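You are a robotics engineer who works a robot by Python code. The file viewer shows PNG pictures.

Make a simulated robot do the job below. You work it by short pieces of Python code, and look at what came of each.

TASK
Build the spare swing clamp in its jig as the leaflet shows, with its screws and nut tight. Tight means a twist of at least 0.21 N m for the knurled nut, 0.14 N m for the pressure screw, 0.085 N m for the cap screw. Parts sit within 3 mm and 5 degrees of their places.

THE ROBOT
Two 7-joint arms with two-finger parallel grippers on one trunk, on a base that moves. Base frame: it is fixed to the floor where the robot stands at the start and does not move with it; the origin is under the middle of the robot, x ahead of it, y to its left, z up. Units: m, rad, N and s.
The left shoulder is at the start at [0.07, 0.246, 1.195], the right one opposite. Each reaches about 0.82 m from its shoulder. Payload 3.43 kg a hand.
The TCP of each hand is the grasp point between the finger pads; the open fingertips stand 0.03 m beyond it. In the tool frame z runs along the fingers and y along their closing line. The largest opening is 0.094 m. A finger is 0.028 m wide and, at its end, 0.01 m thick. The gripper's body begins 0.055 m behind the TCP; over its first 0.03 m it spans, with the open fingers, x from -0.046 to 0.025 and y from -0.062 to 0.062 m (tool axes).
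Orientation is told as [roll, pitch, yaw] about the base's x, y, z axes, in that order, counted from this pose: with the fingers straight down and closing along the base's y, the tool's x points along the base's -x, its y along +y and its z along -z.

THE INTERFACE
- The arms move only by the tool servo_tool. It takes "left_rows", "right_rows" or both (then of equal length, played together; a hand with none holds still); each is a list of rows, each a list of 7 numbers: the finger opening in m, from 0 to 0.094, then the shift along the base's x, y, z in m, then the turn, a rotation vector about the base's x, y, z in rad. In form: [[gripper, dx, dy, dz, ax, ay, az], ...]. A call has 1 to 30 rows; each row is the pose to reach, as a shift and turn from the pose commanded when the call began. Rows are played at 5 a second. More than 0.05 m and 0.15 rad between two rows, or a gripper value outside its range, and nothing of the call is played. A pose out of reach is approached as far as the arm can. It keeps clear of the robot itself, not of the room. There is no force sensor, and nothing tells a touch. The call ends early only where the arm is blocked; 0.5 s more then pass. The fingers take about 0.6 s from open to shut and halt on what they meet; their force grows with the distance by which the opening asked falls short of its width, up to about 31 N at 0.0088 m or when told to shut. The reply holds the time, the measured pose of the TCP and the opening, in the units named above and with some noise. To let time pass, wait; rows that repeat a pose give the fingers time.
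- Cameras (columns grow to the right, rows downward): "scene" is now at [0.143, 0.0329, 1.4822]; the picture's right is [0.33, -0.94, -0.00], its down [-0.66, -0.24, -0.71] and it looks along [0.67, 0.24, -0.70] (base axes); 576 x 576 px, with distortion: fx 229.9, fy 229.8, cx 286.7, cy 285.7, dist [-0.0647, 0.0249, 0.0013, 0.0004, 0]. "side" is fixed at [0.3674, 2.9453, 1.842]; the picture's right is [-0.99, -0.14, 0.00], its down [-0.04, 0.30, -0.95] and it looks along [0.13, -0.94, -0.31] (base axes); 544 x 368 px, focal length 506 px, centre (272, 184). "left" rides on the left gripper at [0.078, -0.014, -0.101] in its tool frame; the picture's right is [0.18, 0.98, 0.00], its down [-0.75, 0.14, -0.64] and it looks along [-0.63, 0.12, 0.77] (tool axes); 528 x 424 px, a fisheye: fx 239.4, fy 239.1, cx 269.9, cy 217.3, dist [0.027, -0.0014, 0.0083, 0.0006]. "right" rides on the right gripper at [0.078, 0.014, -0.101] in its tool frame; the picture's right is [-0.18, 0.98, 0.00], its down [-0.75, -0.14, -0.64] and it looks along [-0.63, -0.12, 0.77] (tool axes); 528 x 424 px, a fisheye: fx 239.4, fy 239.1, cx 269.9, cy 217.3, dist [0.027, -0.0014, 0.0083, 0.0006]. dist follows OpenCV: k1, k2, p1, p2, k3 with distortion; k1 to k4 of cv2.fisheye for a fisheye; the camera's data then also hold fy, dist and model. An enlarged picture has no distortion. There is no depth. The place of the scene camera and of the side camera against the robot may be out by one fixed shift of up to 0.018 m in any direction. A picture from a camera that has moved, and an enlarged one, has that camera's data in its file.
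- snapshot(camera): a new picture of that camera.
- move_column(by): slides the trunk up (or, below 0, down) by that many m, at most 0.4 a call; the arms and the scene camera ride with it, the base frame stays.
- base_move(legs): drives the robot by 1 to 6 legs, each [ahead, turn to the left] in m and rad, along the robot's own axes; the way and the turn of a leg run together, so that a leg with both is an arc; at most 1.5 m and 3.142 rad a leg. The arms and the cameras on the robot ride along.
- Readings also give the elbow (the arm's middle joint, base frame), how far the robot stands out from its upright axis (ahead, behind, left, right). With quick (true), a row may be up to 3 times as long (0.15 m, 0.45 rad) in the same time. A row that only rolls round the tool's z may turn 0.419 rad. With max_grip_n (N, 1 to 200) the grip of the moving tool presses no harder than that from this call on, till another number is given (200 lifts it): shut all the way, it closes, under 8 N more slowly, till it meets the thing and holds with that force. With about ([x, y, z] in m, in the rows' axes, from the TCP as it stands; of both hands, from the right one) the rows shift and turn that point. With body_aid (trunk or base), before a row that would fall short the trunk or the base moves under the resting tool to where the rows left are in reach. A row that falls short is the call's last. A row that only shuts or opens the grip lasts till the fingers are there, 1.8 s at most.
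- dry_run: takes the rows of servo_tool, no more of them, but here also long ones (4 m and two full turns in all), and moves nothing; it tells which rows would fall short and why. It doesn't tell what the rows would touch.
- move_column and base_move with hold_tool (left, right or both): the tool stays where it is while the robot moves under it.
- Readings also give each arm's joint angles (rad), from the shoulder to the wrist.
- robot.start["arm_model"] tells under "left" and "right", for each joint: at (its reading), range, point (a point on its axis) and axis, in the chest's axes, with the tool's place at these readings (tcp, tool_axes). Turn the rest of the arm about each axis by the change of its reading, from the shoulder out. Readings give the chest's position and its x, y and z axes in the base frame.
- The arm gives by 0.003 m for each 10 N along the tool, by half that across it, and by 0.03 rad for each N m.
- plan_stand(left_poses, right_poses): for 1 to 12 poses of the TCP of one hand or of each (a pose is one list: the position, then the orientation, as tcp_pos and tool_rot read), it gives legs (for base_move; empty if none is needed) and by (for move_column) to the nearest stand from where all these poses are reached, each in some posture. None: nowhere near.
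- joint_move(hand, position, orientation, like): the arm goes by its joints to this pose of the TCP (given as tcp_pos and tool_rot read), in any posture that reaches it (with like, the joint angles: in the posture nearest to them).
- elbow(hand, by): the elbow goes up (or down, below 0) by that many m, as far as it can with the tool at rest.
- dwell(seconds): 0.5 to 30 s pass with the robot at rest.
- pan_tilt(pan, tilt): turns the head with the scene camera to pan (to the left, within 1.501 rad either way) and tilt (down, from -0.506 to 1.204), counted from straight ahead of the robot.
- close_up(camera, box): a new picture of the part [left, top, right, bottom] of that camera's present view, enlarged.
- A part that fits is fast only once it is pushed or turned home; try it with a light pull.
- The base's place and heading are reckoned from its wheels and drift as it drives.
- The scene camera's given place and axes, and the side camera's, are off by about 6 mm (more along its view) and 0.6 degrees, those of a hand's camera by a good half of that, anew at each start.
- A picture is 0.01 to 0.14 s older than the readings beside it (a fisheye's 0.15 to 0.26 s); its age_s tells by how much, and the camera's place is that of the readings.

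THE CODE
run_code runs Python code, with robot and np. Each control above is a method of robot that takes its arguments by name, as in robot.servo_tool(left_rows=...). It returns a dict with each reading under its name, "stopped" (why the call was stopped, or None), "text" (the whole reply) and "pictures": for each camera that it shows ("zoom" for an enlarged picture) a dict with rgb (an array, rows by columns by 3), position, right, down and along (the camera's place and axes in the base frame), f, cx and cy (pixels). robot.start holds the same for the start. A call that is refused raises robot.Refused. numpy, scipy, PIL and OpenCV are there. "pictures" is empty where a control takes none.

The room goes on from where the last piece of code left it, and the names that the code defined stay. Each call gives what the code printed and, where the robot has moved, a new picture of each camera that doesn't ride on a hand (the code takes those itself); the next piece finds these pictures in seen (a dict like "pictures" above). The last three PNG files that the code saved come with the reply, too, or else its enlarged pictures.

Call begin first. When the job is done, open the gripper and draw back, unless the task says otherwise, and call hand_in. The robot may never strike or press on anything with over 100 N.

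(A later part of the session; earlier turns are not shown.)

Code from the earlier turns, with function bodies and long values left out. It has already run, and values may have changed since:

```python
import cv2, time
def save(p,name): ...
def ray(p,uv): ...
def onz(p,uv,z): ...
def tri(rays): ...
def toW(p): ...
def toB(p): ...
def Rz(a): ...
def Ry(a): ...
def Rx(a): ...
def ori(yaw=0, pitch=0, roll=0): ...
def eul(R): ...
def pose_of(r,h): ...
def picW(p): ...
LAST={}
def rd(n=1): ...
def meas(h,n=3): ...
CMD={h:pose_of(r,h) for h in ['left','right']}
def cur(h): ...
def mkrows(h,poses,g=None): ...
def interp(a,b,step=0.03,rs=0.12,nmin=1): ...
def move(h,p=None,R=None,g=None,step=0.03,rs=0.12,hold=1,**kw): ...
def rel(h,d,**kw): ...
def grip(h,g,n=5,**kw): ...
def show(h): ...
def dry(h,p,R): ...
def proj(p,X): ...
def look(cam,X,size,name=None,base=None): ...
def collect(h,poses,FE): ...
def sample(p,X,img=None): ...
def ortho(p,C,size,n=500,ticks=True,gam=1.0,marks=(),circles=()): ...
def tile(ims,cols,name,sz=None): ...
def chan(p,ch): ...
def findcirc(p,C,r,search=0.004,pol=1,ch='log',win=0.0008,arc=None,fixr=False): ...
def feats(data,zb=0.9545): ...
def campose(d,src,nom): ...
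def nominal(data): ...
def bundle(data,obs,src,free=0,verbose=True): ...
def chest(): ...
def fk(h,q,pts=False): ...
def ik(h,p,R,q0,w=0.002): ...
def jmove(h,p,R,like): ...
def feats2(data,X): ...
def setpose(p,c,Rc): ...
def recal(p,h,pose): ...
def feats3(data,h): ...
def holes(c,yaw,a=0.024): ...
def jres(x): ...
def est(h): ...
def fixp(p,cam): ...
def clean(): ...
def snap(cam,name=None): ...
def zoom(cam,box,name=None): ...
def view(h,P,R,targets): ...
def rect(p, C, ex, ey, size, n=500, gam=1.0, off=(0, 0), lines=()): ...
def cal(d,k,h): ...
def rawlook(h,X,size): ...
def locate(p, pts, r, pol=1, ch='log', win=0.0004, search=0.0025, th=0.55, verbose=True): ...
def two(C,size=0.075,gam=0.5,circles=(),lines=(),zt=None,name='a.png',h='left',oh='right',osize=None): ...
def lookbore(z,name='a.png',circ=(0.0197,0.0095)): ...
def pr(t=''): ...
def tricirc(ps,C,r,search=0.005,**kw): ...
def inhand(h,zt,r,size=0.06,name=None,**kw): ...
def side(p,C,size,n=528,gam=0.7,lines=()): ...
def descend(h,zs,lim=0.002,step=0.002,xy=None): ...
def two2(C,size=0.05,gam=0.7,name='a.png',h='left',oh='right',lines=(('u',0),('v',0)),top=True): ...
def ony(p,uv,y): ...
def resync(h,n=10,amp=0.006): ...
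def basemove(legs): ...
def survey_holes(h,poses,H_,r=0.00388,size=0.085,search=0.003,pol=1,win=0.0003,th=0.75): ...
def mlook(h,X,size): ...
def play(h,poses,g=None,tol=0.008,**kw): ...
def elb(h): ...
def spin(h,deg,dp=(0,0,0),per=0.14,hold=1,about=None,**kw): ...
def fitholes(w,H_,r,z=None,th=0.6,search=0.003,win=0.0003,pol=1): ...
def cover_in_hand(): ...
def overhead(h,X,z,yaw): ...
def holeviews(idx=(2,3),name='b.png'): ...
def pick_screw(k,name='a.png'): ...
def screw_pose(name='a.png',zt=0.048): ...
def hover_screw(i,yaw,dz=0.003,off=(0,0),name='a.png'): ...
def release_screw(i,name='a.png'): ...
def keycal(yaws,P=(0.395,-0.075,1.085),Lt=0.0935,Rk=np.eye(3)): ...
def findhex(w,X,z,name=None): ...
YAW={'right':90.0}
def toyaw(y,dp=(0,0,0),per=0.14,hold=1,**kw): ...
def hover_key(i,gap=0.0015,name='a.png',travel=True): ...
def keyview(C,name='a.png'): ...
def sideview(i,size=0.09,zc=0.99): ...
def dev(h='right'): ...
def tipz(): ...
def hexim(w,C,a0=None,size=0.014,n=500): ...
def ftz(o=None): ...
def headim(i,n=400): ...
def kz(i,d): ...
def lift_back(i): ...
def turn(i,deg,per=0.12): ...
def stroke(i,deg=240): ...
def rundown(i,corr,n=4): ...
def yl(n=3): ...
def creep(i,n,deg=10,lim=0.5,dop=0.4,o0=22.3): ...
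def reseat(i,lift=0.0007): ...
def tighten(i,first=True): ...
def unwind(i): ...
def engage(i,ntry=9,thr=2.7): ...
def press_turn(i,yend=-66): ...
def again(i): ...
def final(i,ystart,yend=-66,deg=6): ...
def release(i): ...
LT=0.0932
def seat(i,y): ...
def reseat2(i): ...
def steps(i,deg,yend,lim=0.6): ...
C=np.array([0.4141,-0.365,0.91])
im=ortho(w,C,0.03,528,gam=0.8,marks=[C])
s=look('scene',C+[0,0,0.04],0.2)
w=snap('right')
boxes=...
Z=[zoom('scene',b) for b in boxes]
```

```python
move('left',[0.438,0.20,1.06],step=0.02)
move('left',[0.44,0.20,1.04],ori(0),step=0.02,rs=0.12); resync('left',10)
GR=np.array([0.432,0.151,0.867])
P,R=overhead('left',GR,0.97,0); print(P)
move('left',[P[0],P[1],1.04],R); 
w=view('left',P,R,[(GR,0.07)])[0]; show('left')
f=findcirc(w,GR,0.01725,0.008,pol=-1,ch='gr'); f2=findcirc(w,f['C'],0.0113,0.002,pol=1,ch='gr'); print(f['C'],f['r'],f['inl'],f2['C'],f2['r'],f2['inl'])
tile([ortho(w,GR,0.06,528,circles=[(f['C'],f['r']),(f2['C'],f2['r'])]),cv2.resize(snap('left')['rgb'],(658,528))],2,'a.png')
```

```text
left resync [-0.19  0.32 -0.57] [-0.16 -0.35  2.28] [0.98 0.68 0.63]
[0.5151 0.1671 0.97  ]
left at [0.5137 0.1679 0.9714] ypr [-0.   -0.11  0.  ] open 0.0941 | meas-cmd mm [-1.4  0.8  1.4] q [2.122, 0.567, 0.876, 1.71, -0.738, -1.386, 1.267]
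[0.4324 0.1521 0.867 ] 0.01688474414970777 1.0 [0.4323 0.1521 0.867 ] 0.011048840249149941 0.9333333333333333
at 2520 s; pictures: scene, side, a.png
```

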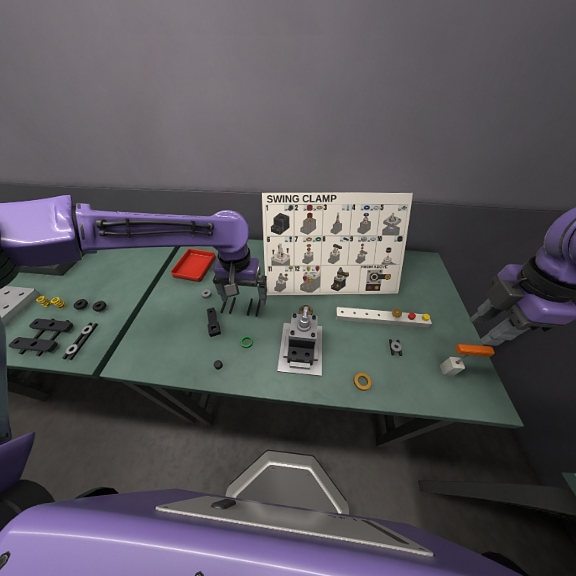

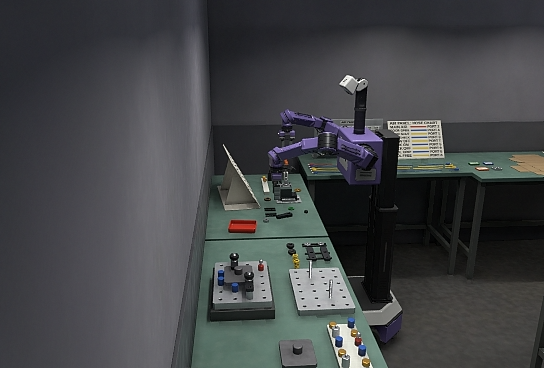

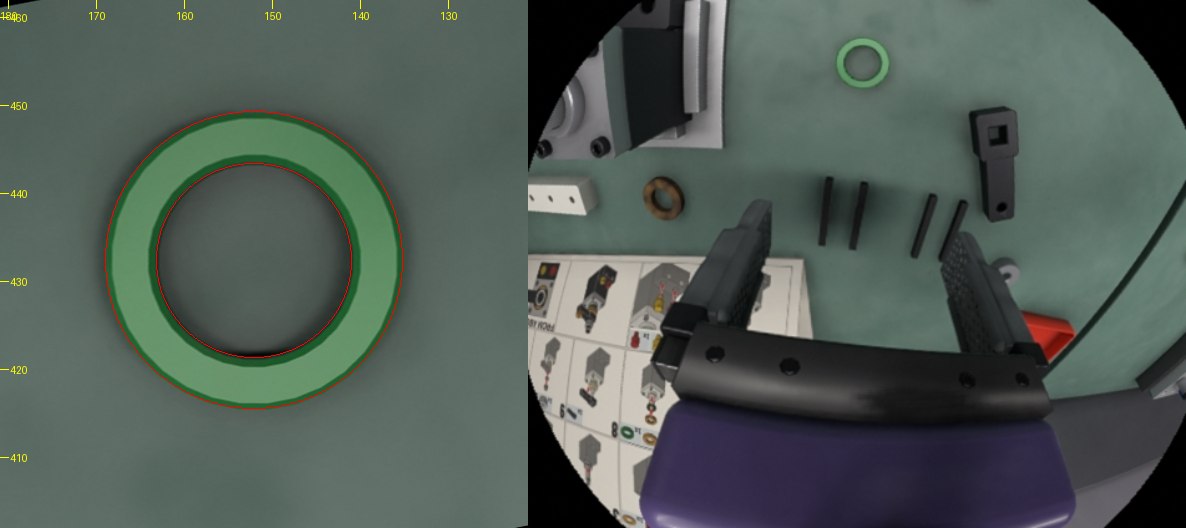

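```python
GR=f['C'].copy()
move('left',[GR[0],GR[1],0.95],ori(0),g=0.052,step=0.02)
move('left',[GR[0],GR[1],0.905],step=0.012); rd()
w=look('left',GR,0.07); f=findcirc(w,GR,0.0170,0.003,pol=-1,ch='gr',arc=(180,70),fixr=True); print(f['C'],f['inl'],dev('left'))
im=ortho(w,GR,0.06,528,circles=[(f['C'],f['r'])],marks=[CMD['left'][0]])
descend('left',[0.893,0.8907],lim=0.003,step=0.004)
grip('left',0.0,6,max_grip_n=15); print(LAST['r']['left_opening'])
rel('left',(0,0,0.03),step=0.006); rd(); print(LAST['r']['left_opening'])
p,R=est('left'); Cc=p+R@[0,0,0.0237]; w=look('left',Cc,0.06)
tile([im,ortho(w,Cc,0.05,528,marks=[p]),w],3,'a.png')
move('right',[0.45,-0.22,1.08],ori(90,-42),g=0.094,step=0.02,rs=0.1); move('right',[0.455,-0.155,1.01],step=0.015); show('right')
```

```text
[0.4288 0.1515 0.867 ] 0.7142857142857143 (array([1.1, 0.3, 0.6]), 0.0)
z 893.0 dev [-0.4  0.1 -0.2] [0. 0. 0.]
z 890.7 dev [-0.8  0.4  0.6] [0. 0. 0.]
0.0334
0.0334
right at [ 0.4555 -0.1538  1.0094] ypr [ 90.01 -41.71   0.23] open 0.0935 | meas-cmd mm [ 0.5  1.2 -0.6] q [1.609, 1.227, 1.506, 2.025, -0.674, -1.225, -0.583]
at 2534 s; pictures: scene, side, a.png
```

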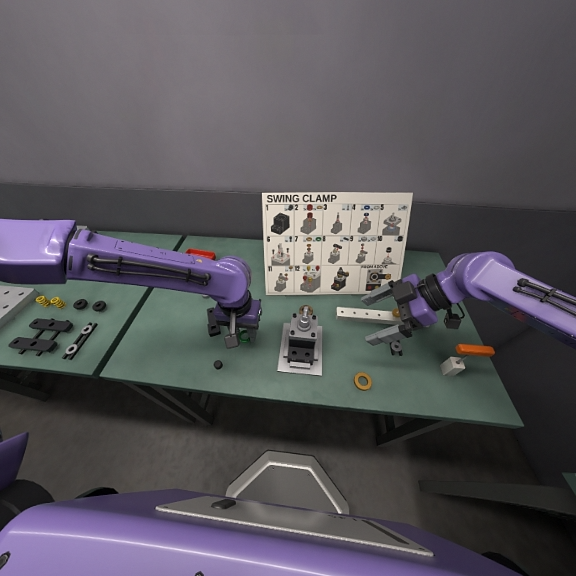

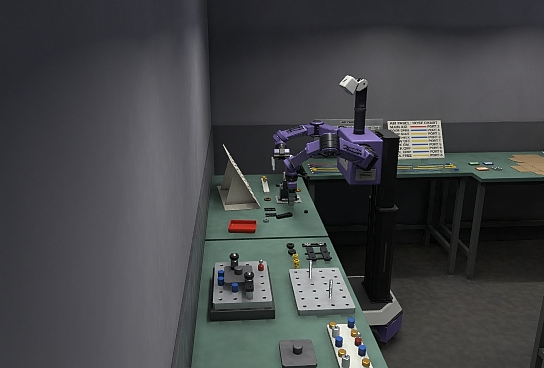

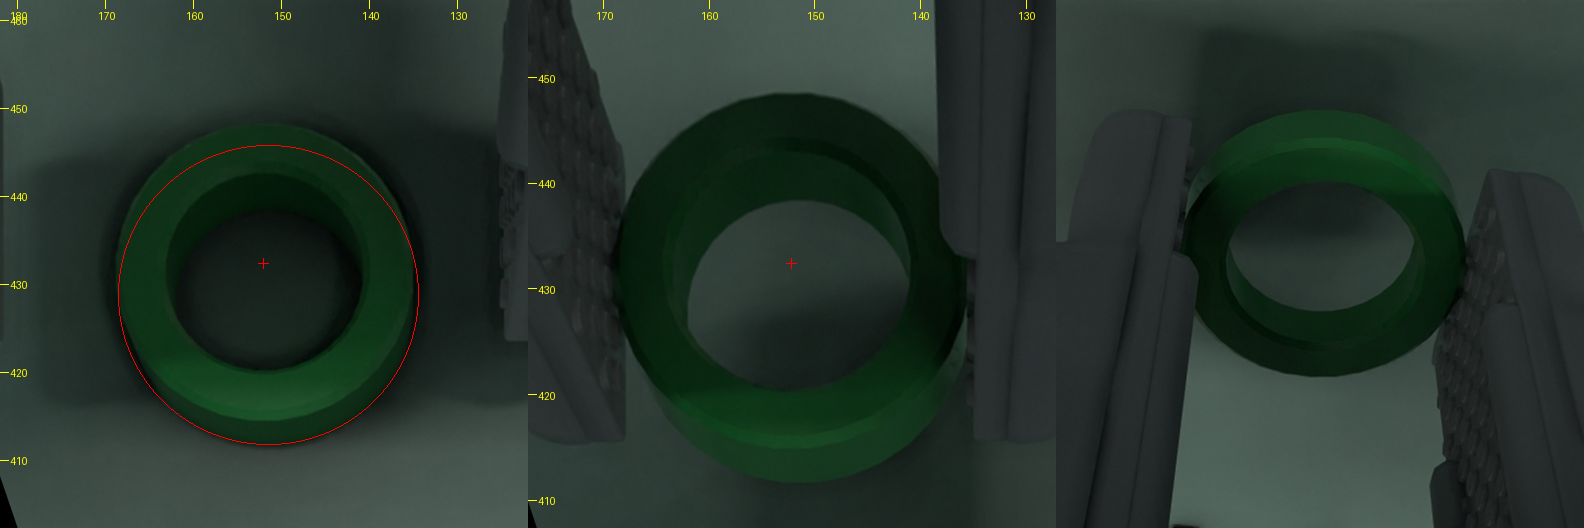

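```python
move('left',[GR[0],GR[1],1.075],step=0.02)
RX=np.array([0.4488,0.0054])
move('left',[RX[0]+0.0003,RX[1],1.075],step=0.02); move('left',[RX[0]+0.0003,RX[1],1.058],step=0.008); rd()
two2([RX[0],RX[1],1.024],0.06,name='b.png',gam=0.55)
descend('left',[1.04,1.0145],lim=0.003,step=0.006)
two2([RX[0],RX[1],0.9835],0.05,gam=0.55)
```

```text
z 1040.0 dev [1.  0.3 0.8] [-0.    0.06 -0.  ]
z 1014.5 dev [ 0.3  0.9 -0.2] [0. 0. 0.]
at 2543 s; pictures: scene, side, b.png, a.png
```

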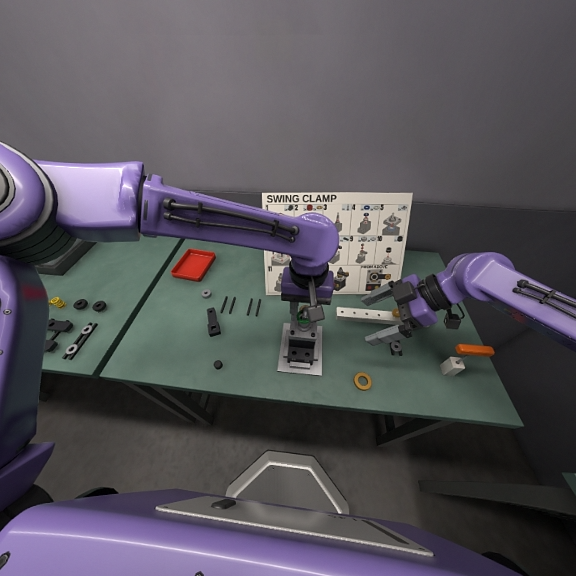

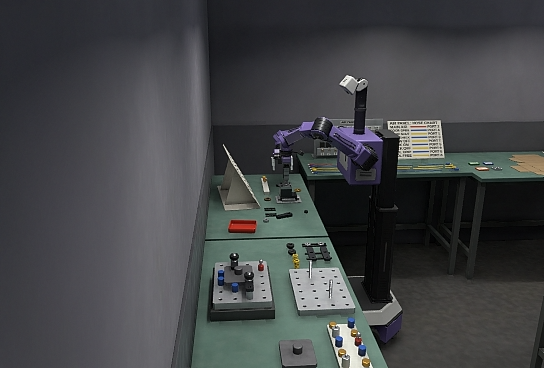

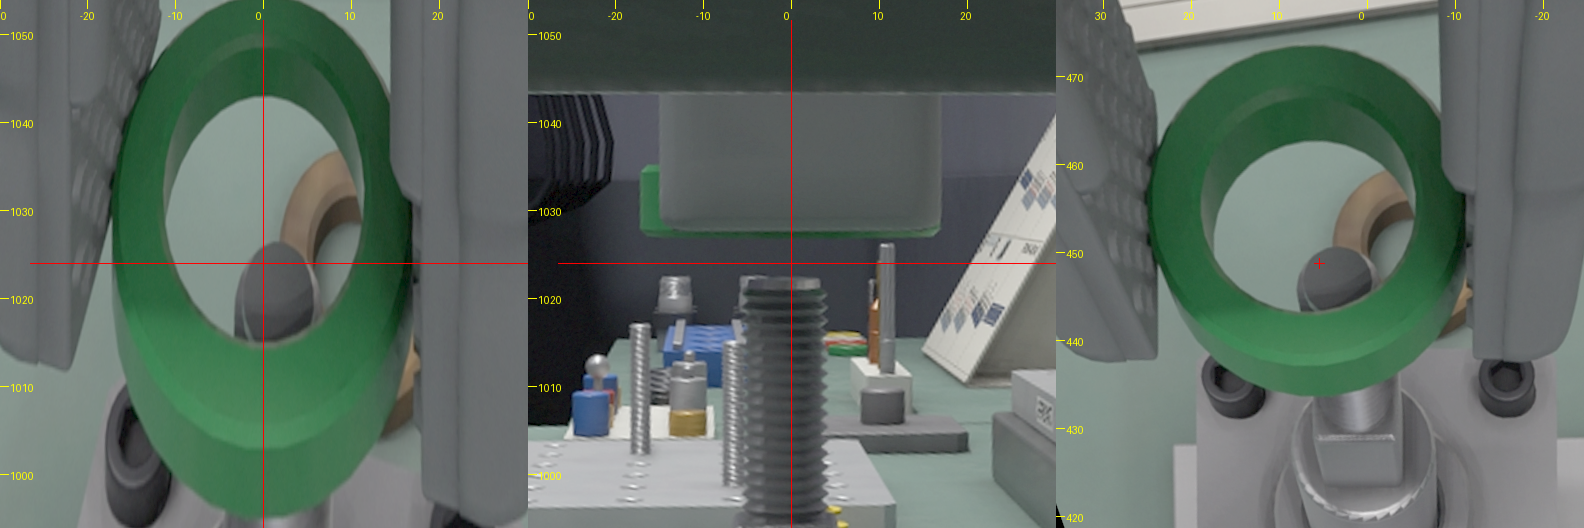

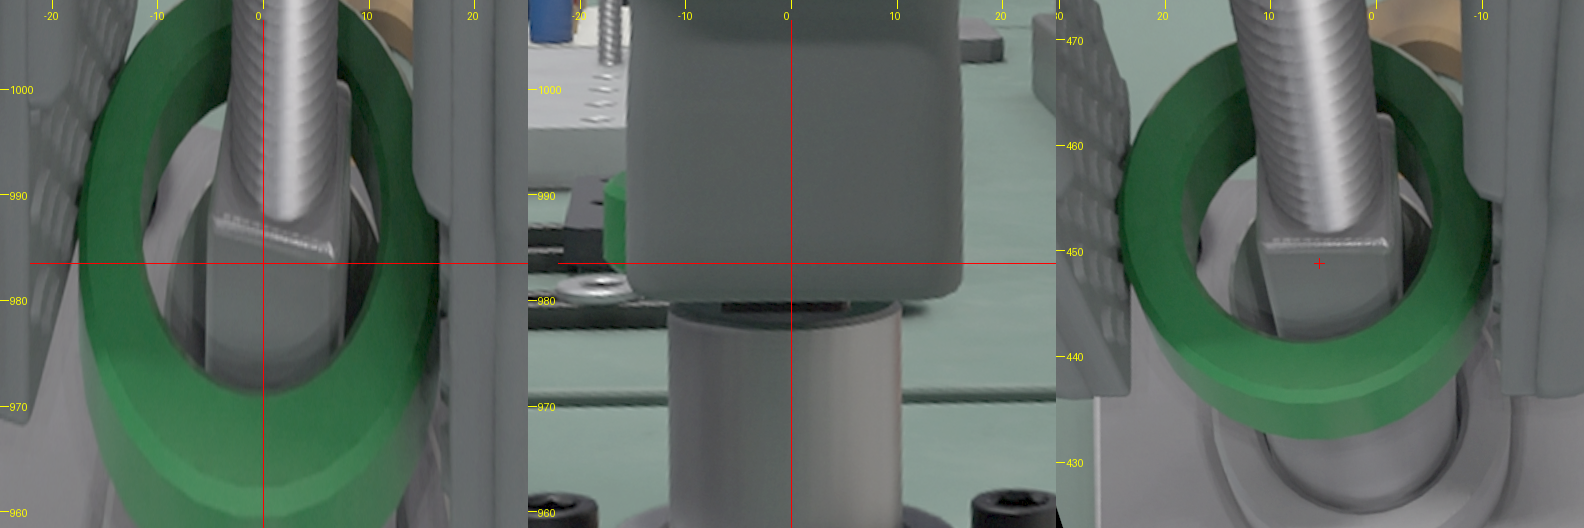

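```python
rel('left',(0,-0.0018,-0.002),step=0.002); rd()
two2([RX[0],RX[1],0.982],0.05,gam=0.55,name='b.png')
ok=descend('left',[1.010,1.008,1.005,1.000,0.995],lim=0.0022,step=0.002); print(ok)
two2([RX[0],RX[1],0.965],0.06,gam=0.55)
```

```text
z 1010.0 dev [ 1.  -1.3  0.9] [-0.    0.06 -0.  ]
z 1008.0 dev [-0.   0.4  0.6] [-0.    0.06 -0.  ]
z 1005.0 dev [ 0.2 -0.3  0.4] [-0.    0.06 -0.  ]
z 1000.0 dev [0.  0.2 0.3] [0. 0. 0.]
z 995.0 dev [ 0.3  0.3 -0.6] [-0.    0.06 -0.  ]
True
at 2551 s; pictures: scene, side, b.png, a.png
```

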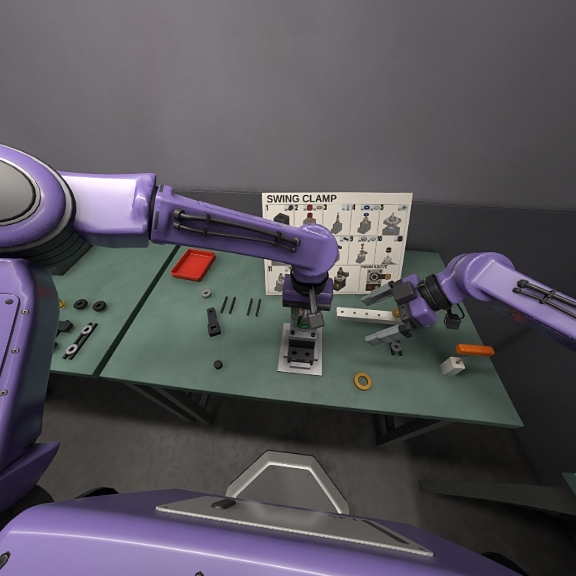

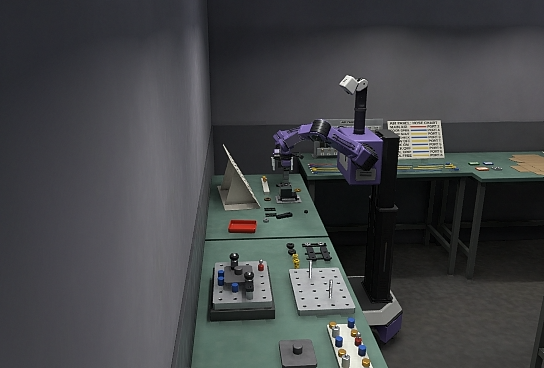

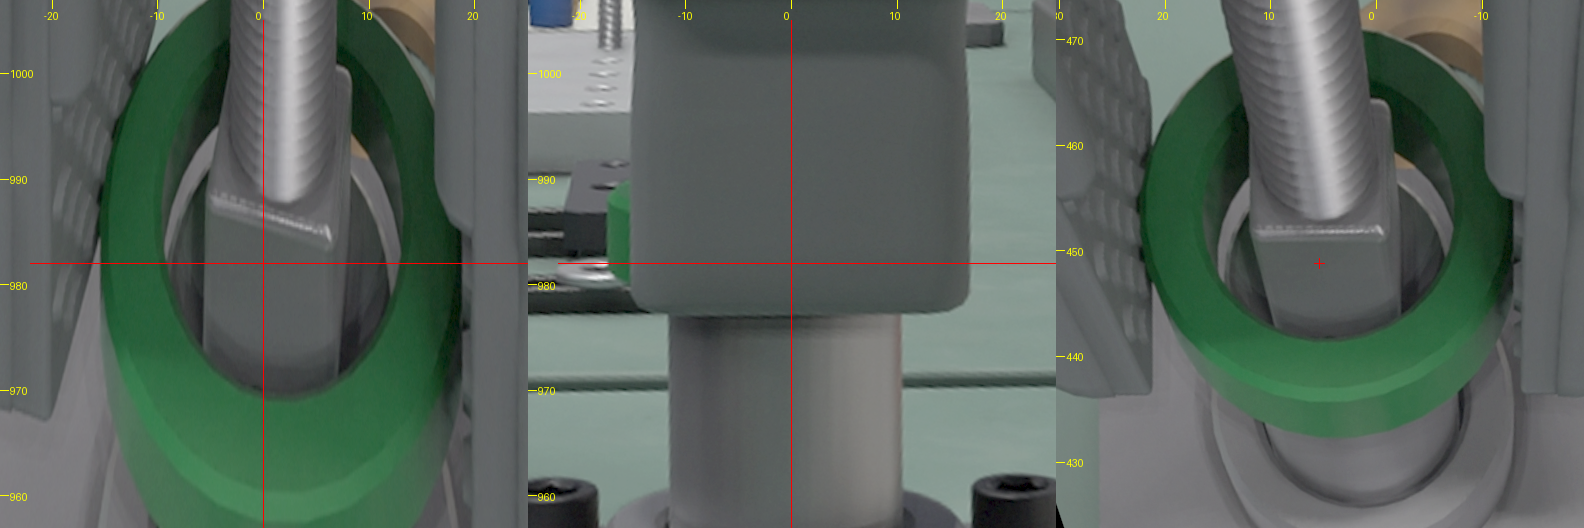

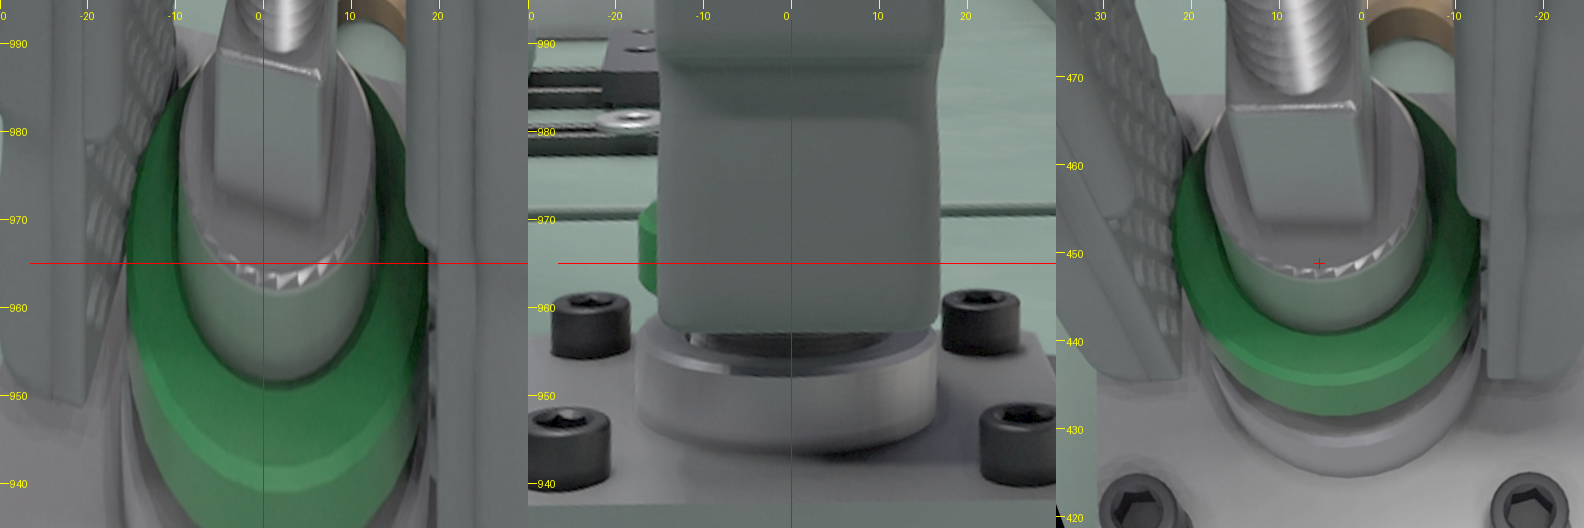

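```python
descend('left',[0.991,0.989,0.9875,0.986],lim=0.0016,step=0.002)
grip('left',0.05,5); rd()
two2([RX[0],RX[1],0.962],0.06,gam=0.55,name='b.png')
move('left',[CMD['left'][0][0],CMD['left'][0][1],1.08],step=0.012); rd()
two2([RX[0],RX[1],0.975],0.07,gam=0.55)
```

```text
z 991.0 dev [ 0.6  0.7 -0.8] [-0.    0.06 -0.  ]
z 989.0 dev [0.6 0.4 1.4] [0. 0. 0.]
z 987.5 dev [0.5 0.4 2.8] [0. 0. 0.]
at 2559 s; pictures: scene, side, b.png, a.png
```

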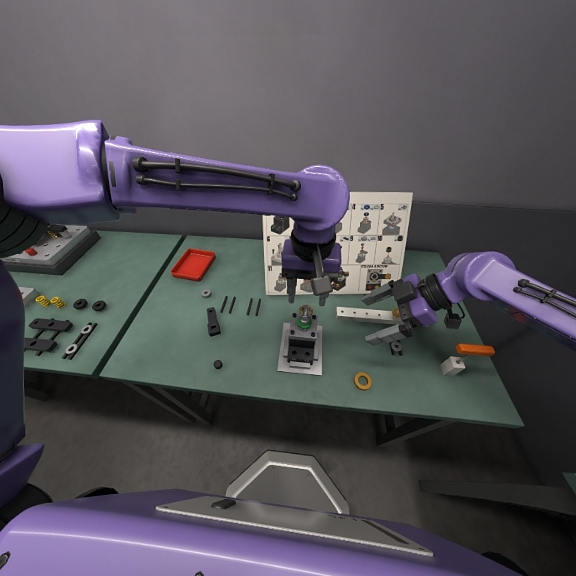

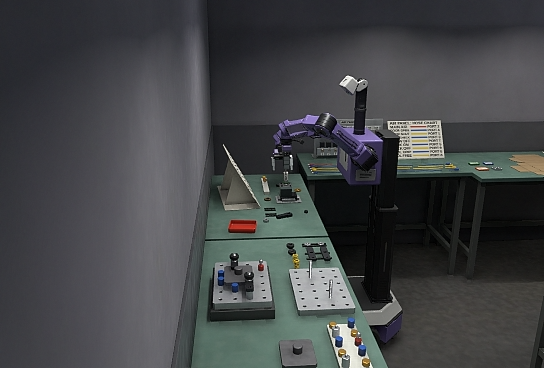

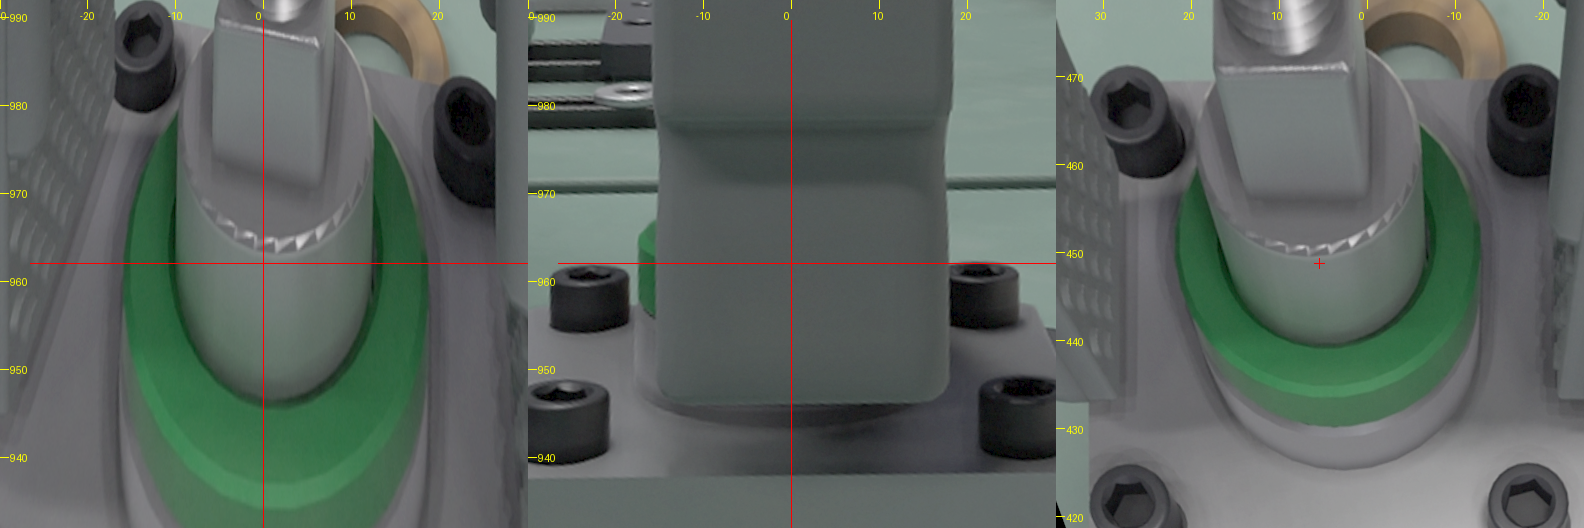

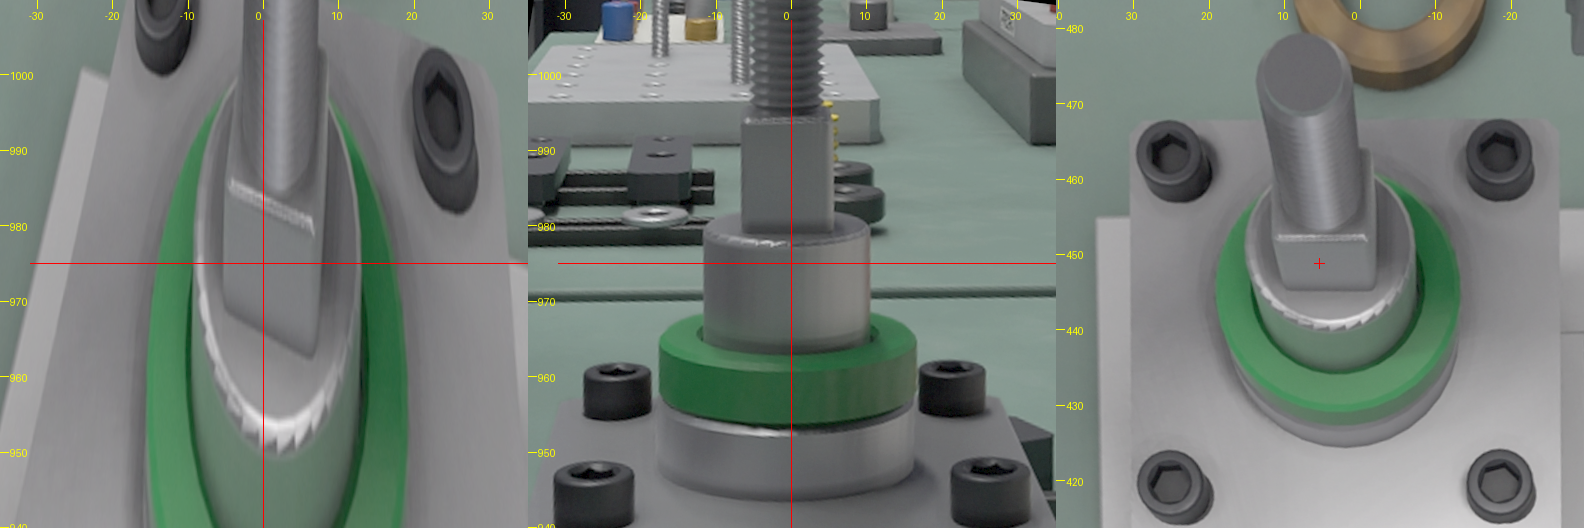

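```python
def obsL(z=1.005,y=0.175):
    p=CMD['left'][0]; move('left',[p[0],p[1],max(p[2],1.08)],step=0.02)
    move('left',[0.44,0.23,1.08],ori(-90,-42),g=0.094,step=0.02,rs=0.1); move('left',[0.44,y,z],step=0.015); show('left')
def obsR(z=1.01,y=-0.155):
    p=CMD['right'][0]; move('right',[p[0],p[1],max(p[2],1.08)],step=0.02)
    move('right',[0.45,-0.22,1.08],ori(90,-42),g=0.094,step=0.02,rs=0.1); move('right',[0.455,y,z],step=0.015); show('right')
obsL()
move('right',[0.45,-0.19,1.08],step=0.02); move('right',[0.44,-0.17,1.06],ori(0),step=0.02,rs=0.1); resync('right',10); YAW['right']=0
BR=np.array([0.362,-0.149,0.866])
P,R=overhead('right',BR,0.97,0); print(P)
w=view('right',P,R,[(BR,0.08)])[0]; show('right')
f=findcirc(w,BR,0.021,0.008,pol=-1,ch='rg'); f2=findcirc(w,f['C'],0.0115,0.002,pol=1,ch='rg'); print(f['C'],f['r'],f['inl'],f2['C'],f2['r'],f2['inl'])
tile([ortho(w,BR,0.07,528,circles=[(f['C'],f['r']),(f2['C'],f2['r'])]),cv2.resize(snap('right')['rgb'],(658,528))],2,'a.png')
```

```text
left at [0.4401 0.1733 1.0056] ypr [-89.84 -41.94  -0.11] open 0.0941 | meas-cmd mm [ 0.1 -1.7  0.6] q [1.859, 1.227, 1.218, 2.049, -0.604, -1.152, -0.693]
right resync [-0.21 -0.07  0.22] [2.25 0.15 0.87] [1.04 0.72 0.65]
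[ 0.4373 -0.1606  0.97  ]
right at [ 0.4379 -0.1619  0.9698] ypr [-0.29 -0.06  0.  ] open 0.0935 | meas-cmd mm [ 0.6 -1.3 -0.2] q [1.876, 0.904, 1.241, 2.07, -0.935, -1.686, 1.656]
[ 0.3625 -0.1488  0.866 ] 0.020940744970875867 1.0 [ 0.3626 -0.149   0.866 ] 0.011298533836850581 0.8333333333333334
at 2581 s; pictures: scene, side, a.png
```

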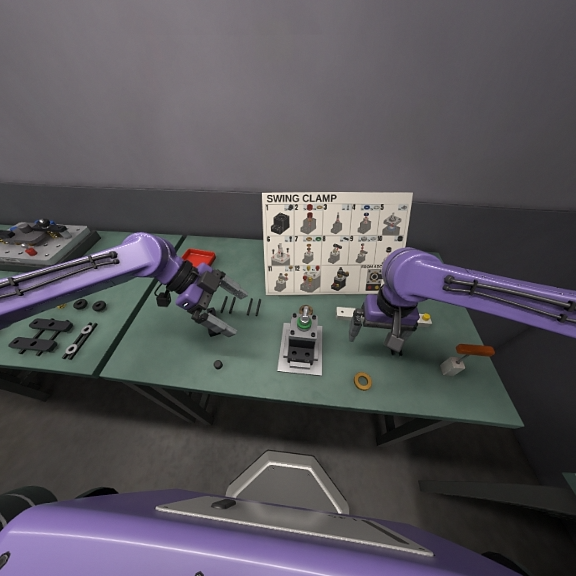

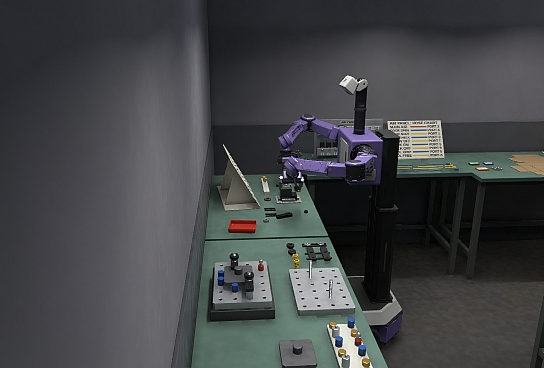

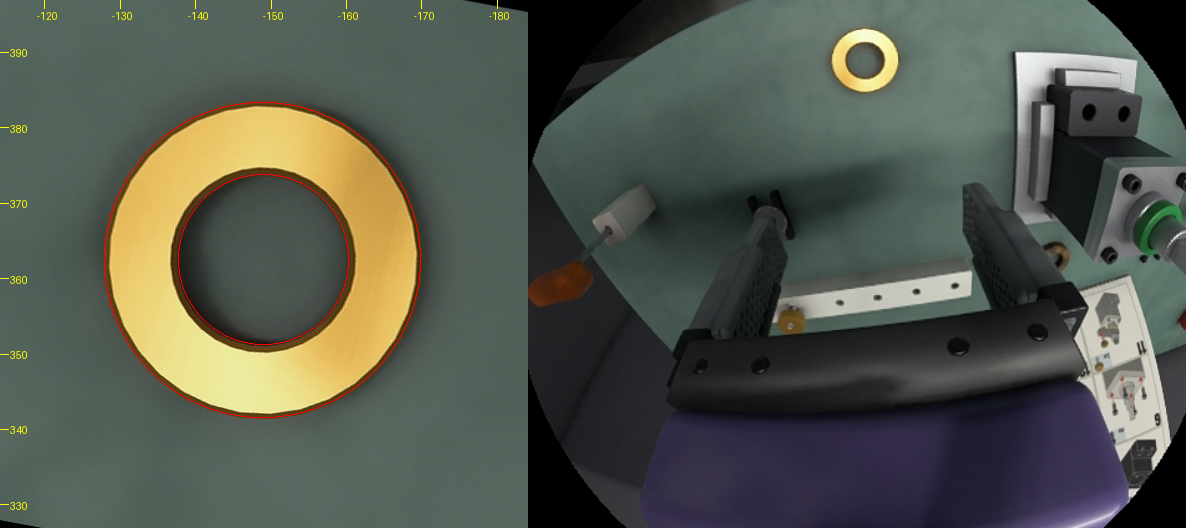

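```python
BR=f['C'].copy()
move('right',[BR[0],BR[1],0.95],ori(0),g=0.060,step=0.02)
move('right',[BR[0],BR[1],0.905],step=0.012); rd(); show('right')
descend('right',[0.893,0.8907],lim=0.003,step=0.004)
grip('right',0.0,6,max_grip_n=16); print(LAST['r']['right_opening'])
rel('right',(0,0,0.03),step=0.006); rd(); print(LAST['r']['right_opening'])
p,R=est('right'); Cc=p+R@[0,0,0.0245]; w=look('right',Cc,0.07)
tile([ortho(w,Cc,0.06,528,marks=[p],gam=0.6),w],2,'c.png')
assert 0.039<LAST['r']['right_opening']<0.043
move('right',[BR[0],BR[1],1.075],step=0.02)
RX=np.array([0.4486,0.0048])
move('right',[RX[0]+0.0003,RX[1],1.075],step=0.02); move('right',[RX[0]+0.0003,RX[1],1.058],step=0.008); rd()
two2([RX[0],RX[1],1.024],0.06,name='b.png',gam=0.55,h='right',oh='left')
```

```text
right at [ 0.3622 -0.149   0.9036] ypr [-0.11 -0.06 -0.06] open 0.06 | meas-cmd mm [-0.3 -0.2 -1.4] q [1.773, 0.942, 1.147, 2.309, -1.204, -1.548, 1.827]
z 893.0 dev [-0.5  1.1  0.2] [-0.11 -0.06 -0.06]
z 890.7 dev [ 0.5  0.1 -0.4] [-0.11 -0.06 -0.06]
0.0411
0.0411
at 2597 s; pictures: scene, side, c.png, b.png
```

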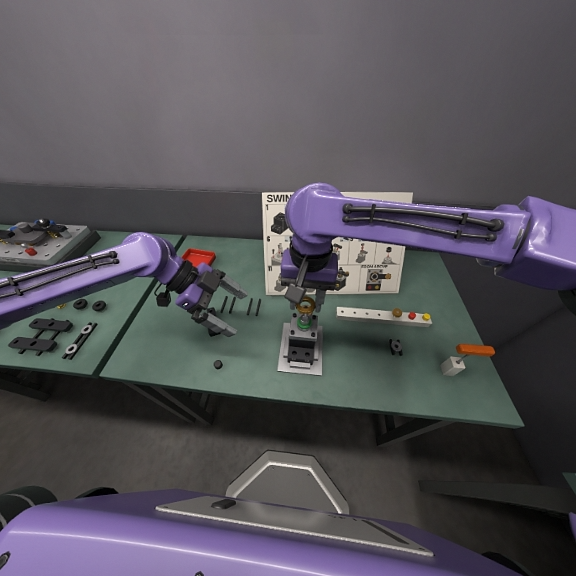

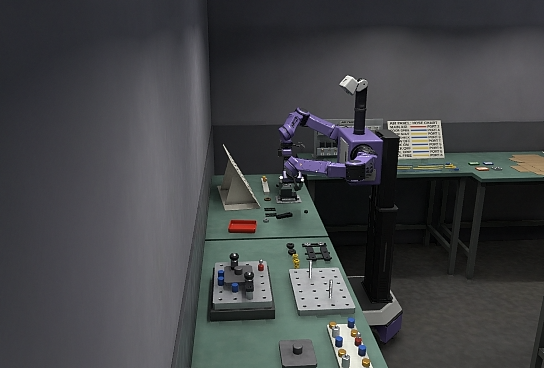

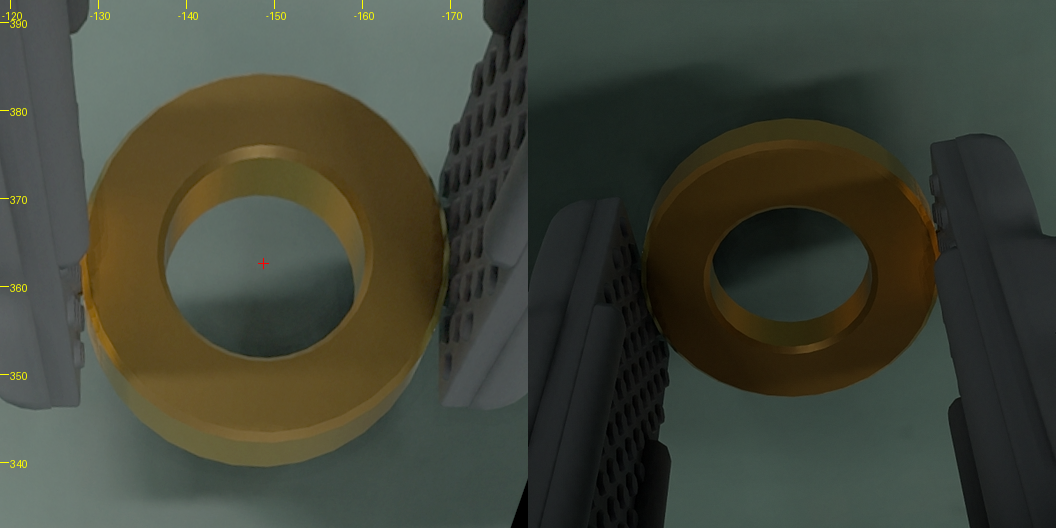

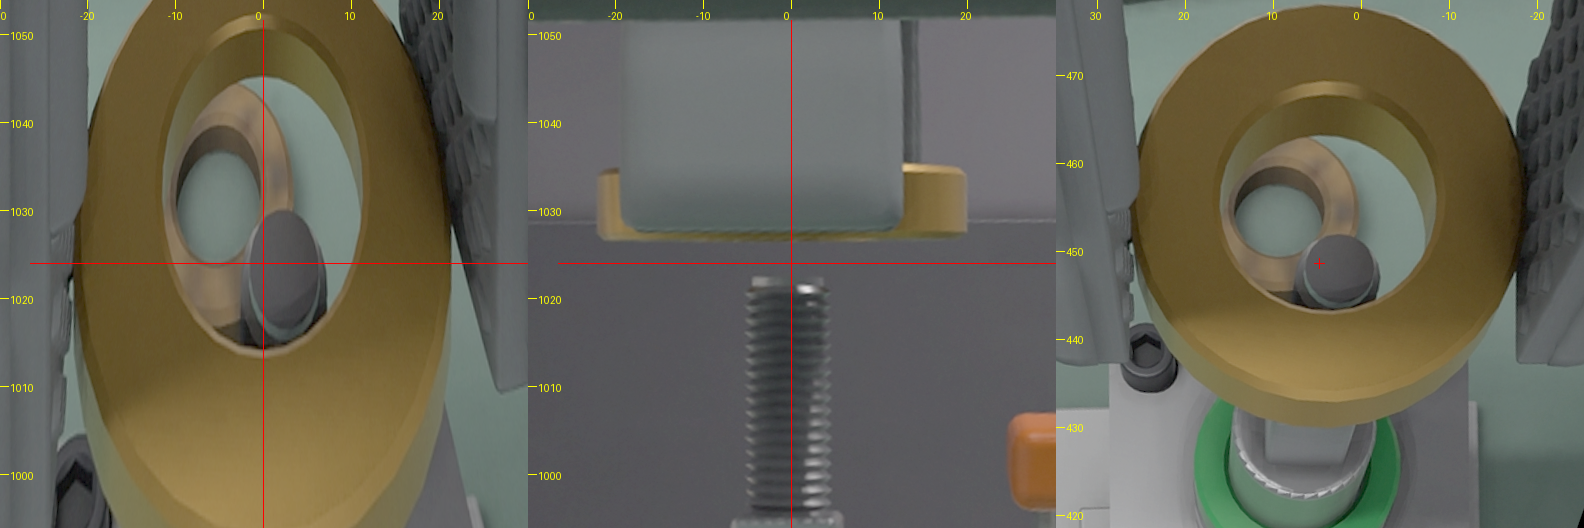

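```python
rel('right',(-0.0006,-0.0021,0),step=0.003)
RX=np.array([0.4488,0.003])
descend('right',[1.04,1.013],lim=0.003,step=0.006)
two2([RX[0],RX[1],0.981],0.06,gam=0.55,h='right',oh='left')
```

```text
z 1040.0 dev [1.  0.5 1.1] [-0.11 -0.06 -0.11]
z 1013.0 dev [-0.7  0.9 -0.2] [-0.11 -0.06 -0.11]
at 2601 s; pictures: scene, side, a.png
```

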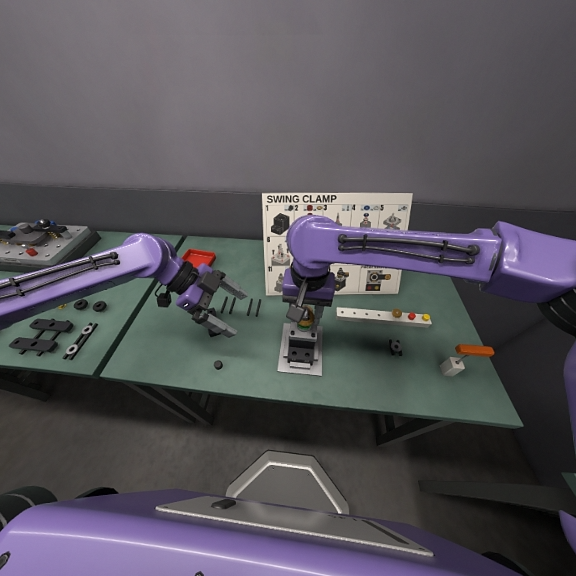

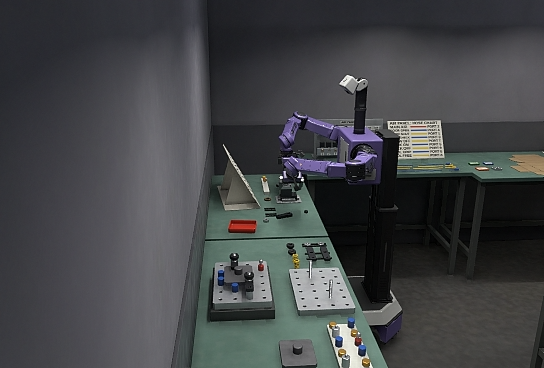

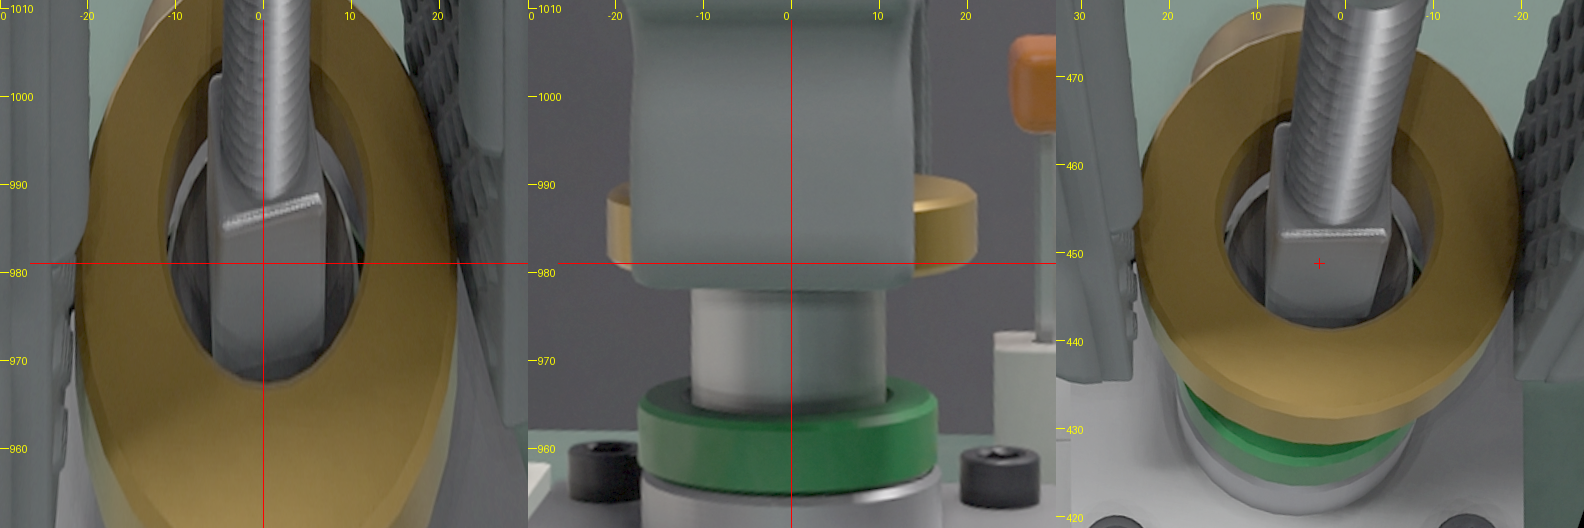

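```python
rel('right',(0.0003,0,0),step=0.003)
ok=descend('right',[1.010,1.007,1.003,0.9995],lim=0.0025,step=0.002); print(ok)
assert ok
descend('right',[0.998,0.9965,0.995],lim=0.0016,step=0.002)
grip('right',0.058,5); rd()
move('right',[CMD['right'][0][0],CMD['right'][0][1],1.08],step=0.012); rd()
two2([RX[0],RX[1],0.98],0.07,gam=0.55,h='right',oh='left')
```

```text
z 1010.0 dev [0.2 0.4 0.2] [-0.11 -0.06 -0.11]
z 1007.0 dev [ 1.7  2.1 -0.8] [-0.11 -0.06 -0.11]
z 1003.0 dev [-1.1  1.3  0.6] [-0.11 -0.06 -0.11]
z 999.5 dev [-0.   0.8 -0.5] [-0.23 -0.06 -0.11]
True
z 998.0 dev [ 0.4  0.3 -0.2] [-0.11 -0.06 -0.06]
z 996.5 dev [0.8 0.6 1.1] [-0.23 -0.06 -0.11]
z 995.0 dev [0.8 0.7 2.5] [-0.23 -0.17 -0.11]
at 2614 s; pictures: scene, side, a.png
```

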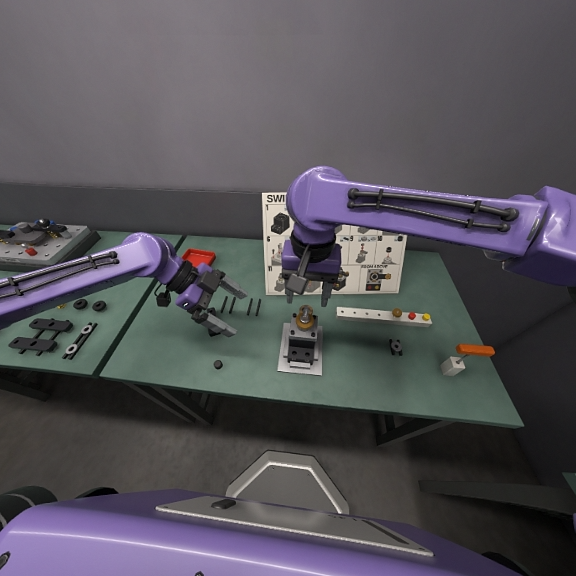

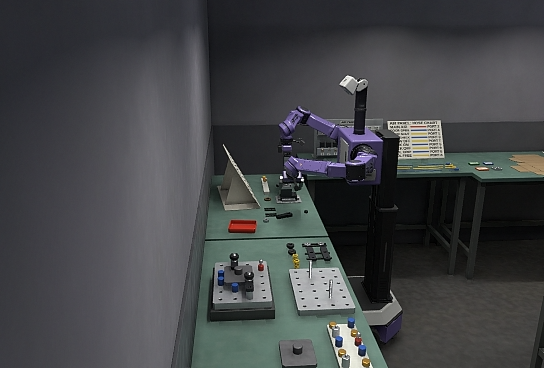

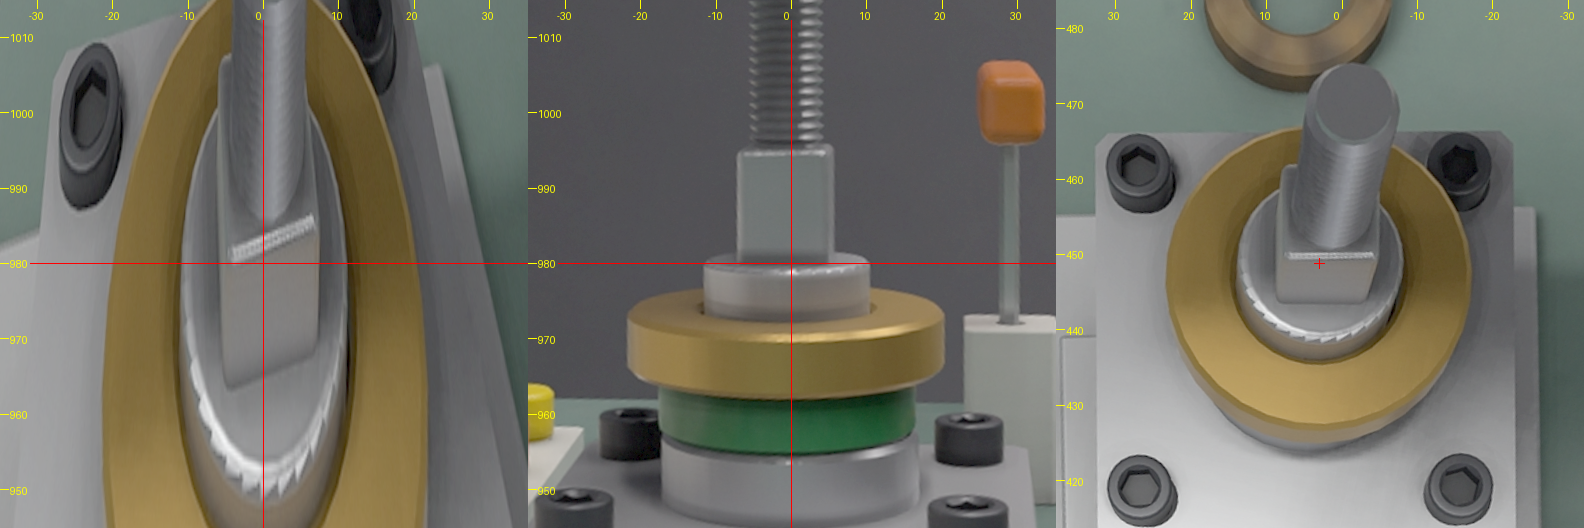

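```python
obsR(z=1.02)
move('left',[0.44,0.20,1.07],step=0.02); move('left',[0.46,0.24,1.05],ori(0),step=0.02,rs=0.1); resync('left',10)
LV=np.array([0.483,0.266,0.875])
P,R=overhead('left',LV,0.97,0); print(P)
w1=view('left',P,R,[(LV,0.11)])[0]; show('left')
w2=view('left',[0.47,0.255,0.97],ori(-64),[(LV,0.11)])[0]; show('left')
tile([ortho(w1,LV,0.1,700,gam=0.5),ortho(w2,LV,0.1,700,gam=0.5)],2,'a.png')
```

```text
right at [ 0.4568 -0.1539  1.0209] ypr [ 90.13 -42.17  -0.11] open 0.094 | meas-cmd mm [1.8 1.1 0.9] q [1.477, 1.23, 1.686, 2.025, -0.681, -1.29, -0.531]
left resync [ 0.14 -0.06  0.22] [1.64 0.26 0.56] [0.56 0.63 0.78]
[0.5661 0.2821 0.97  ]
left at [0.5656 0.2815 0.9693] ypr [-0.17  0.06  0.  ] open 0.0941 | meas-cmd mm [-0.5 -0.6 -0.7] q [1.97, 0.771, 1.007, 1.491, -0.787, -1.587, 1.049]
left at [0.469  0.2546 0.968 ] ypr [-63.94  -0.11   0.11] open 0.0941 | meas-cmd mm [-1.  -0.4 -2. ] q [1.963, 1.012, 1.117, 1.944, -0.922, -1.663, 0.241]
at 2640 s; pictures: scene, side, a.png
```

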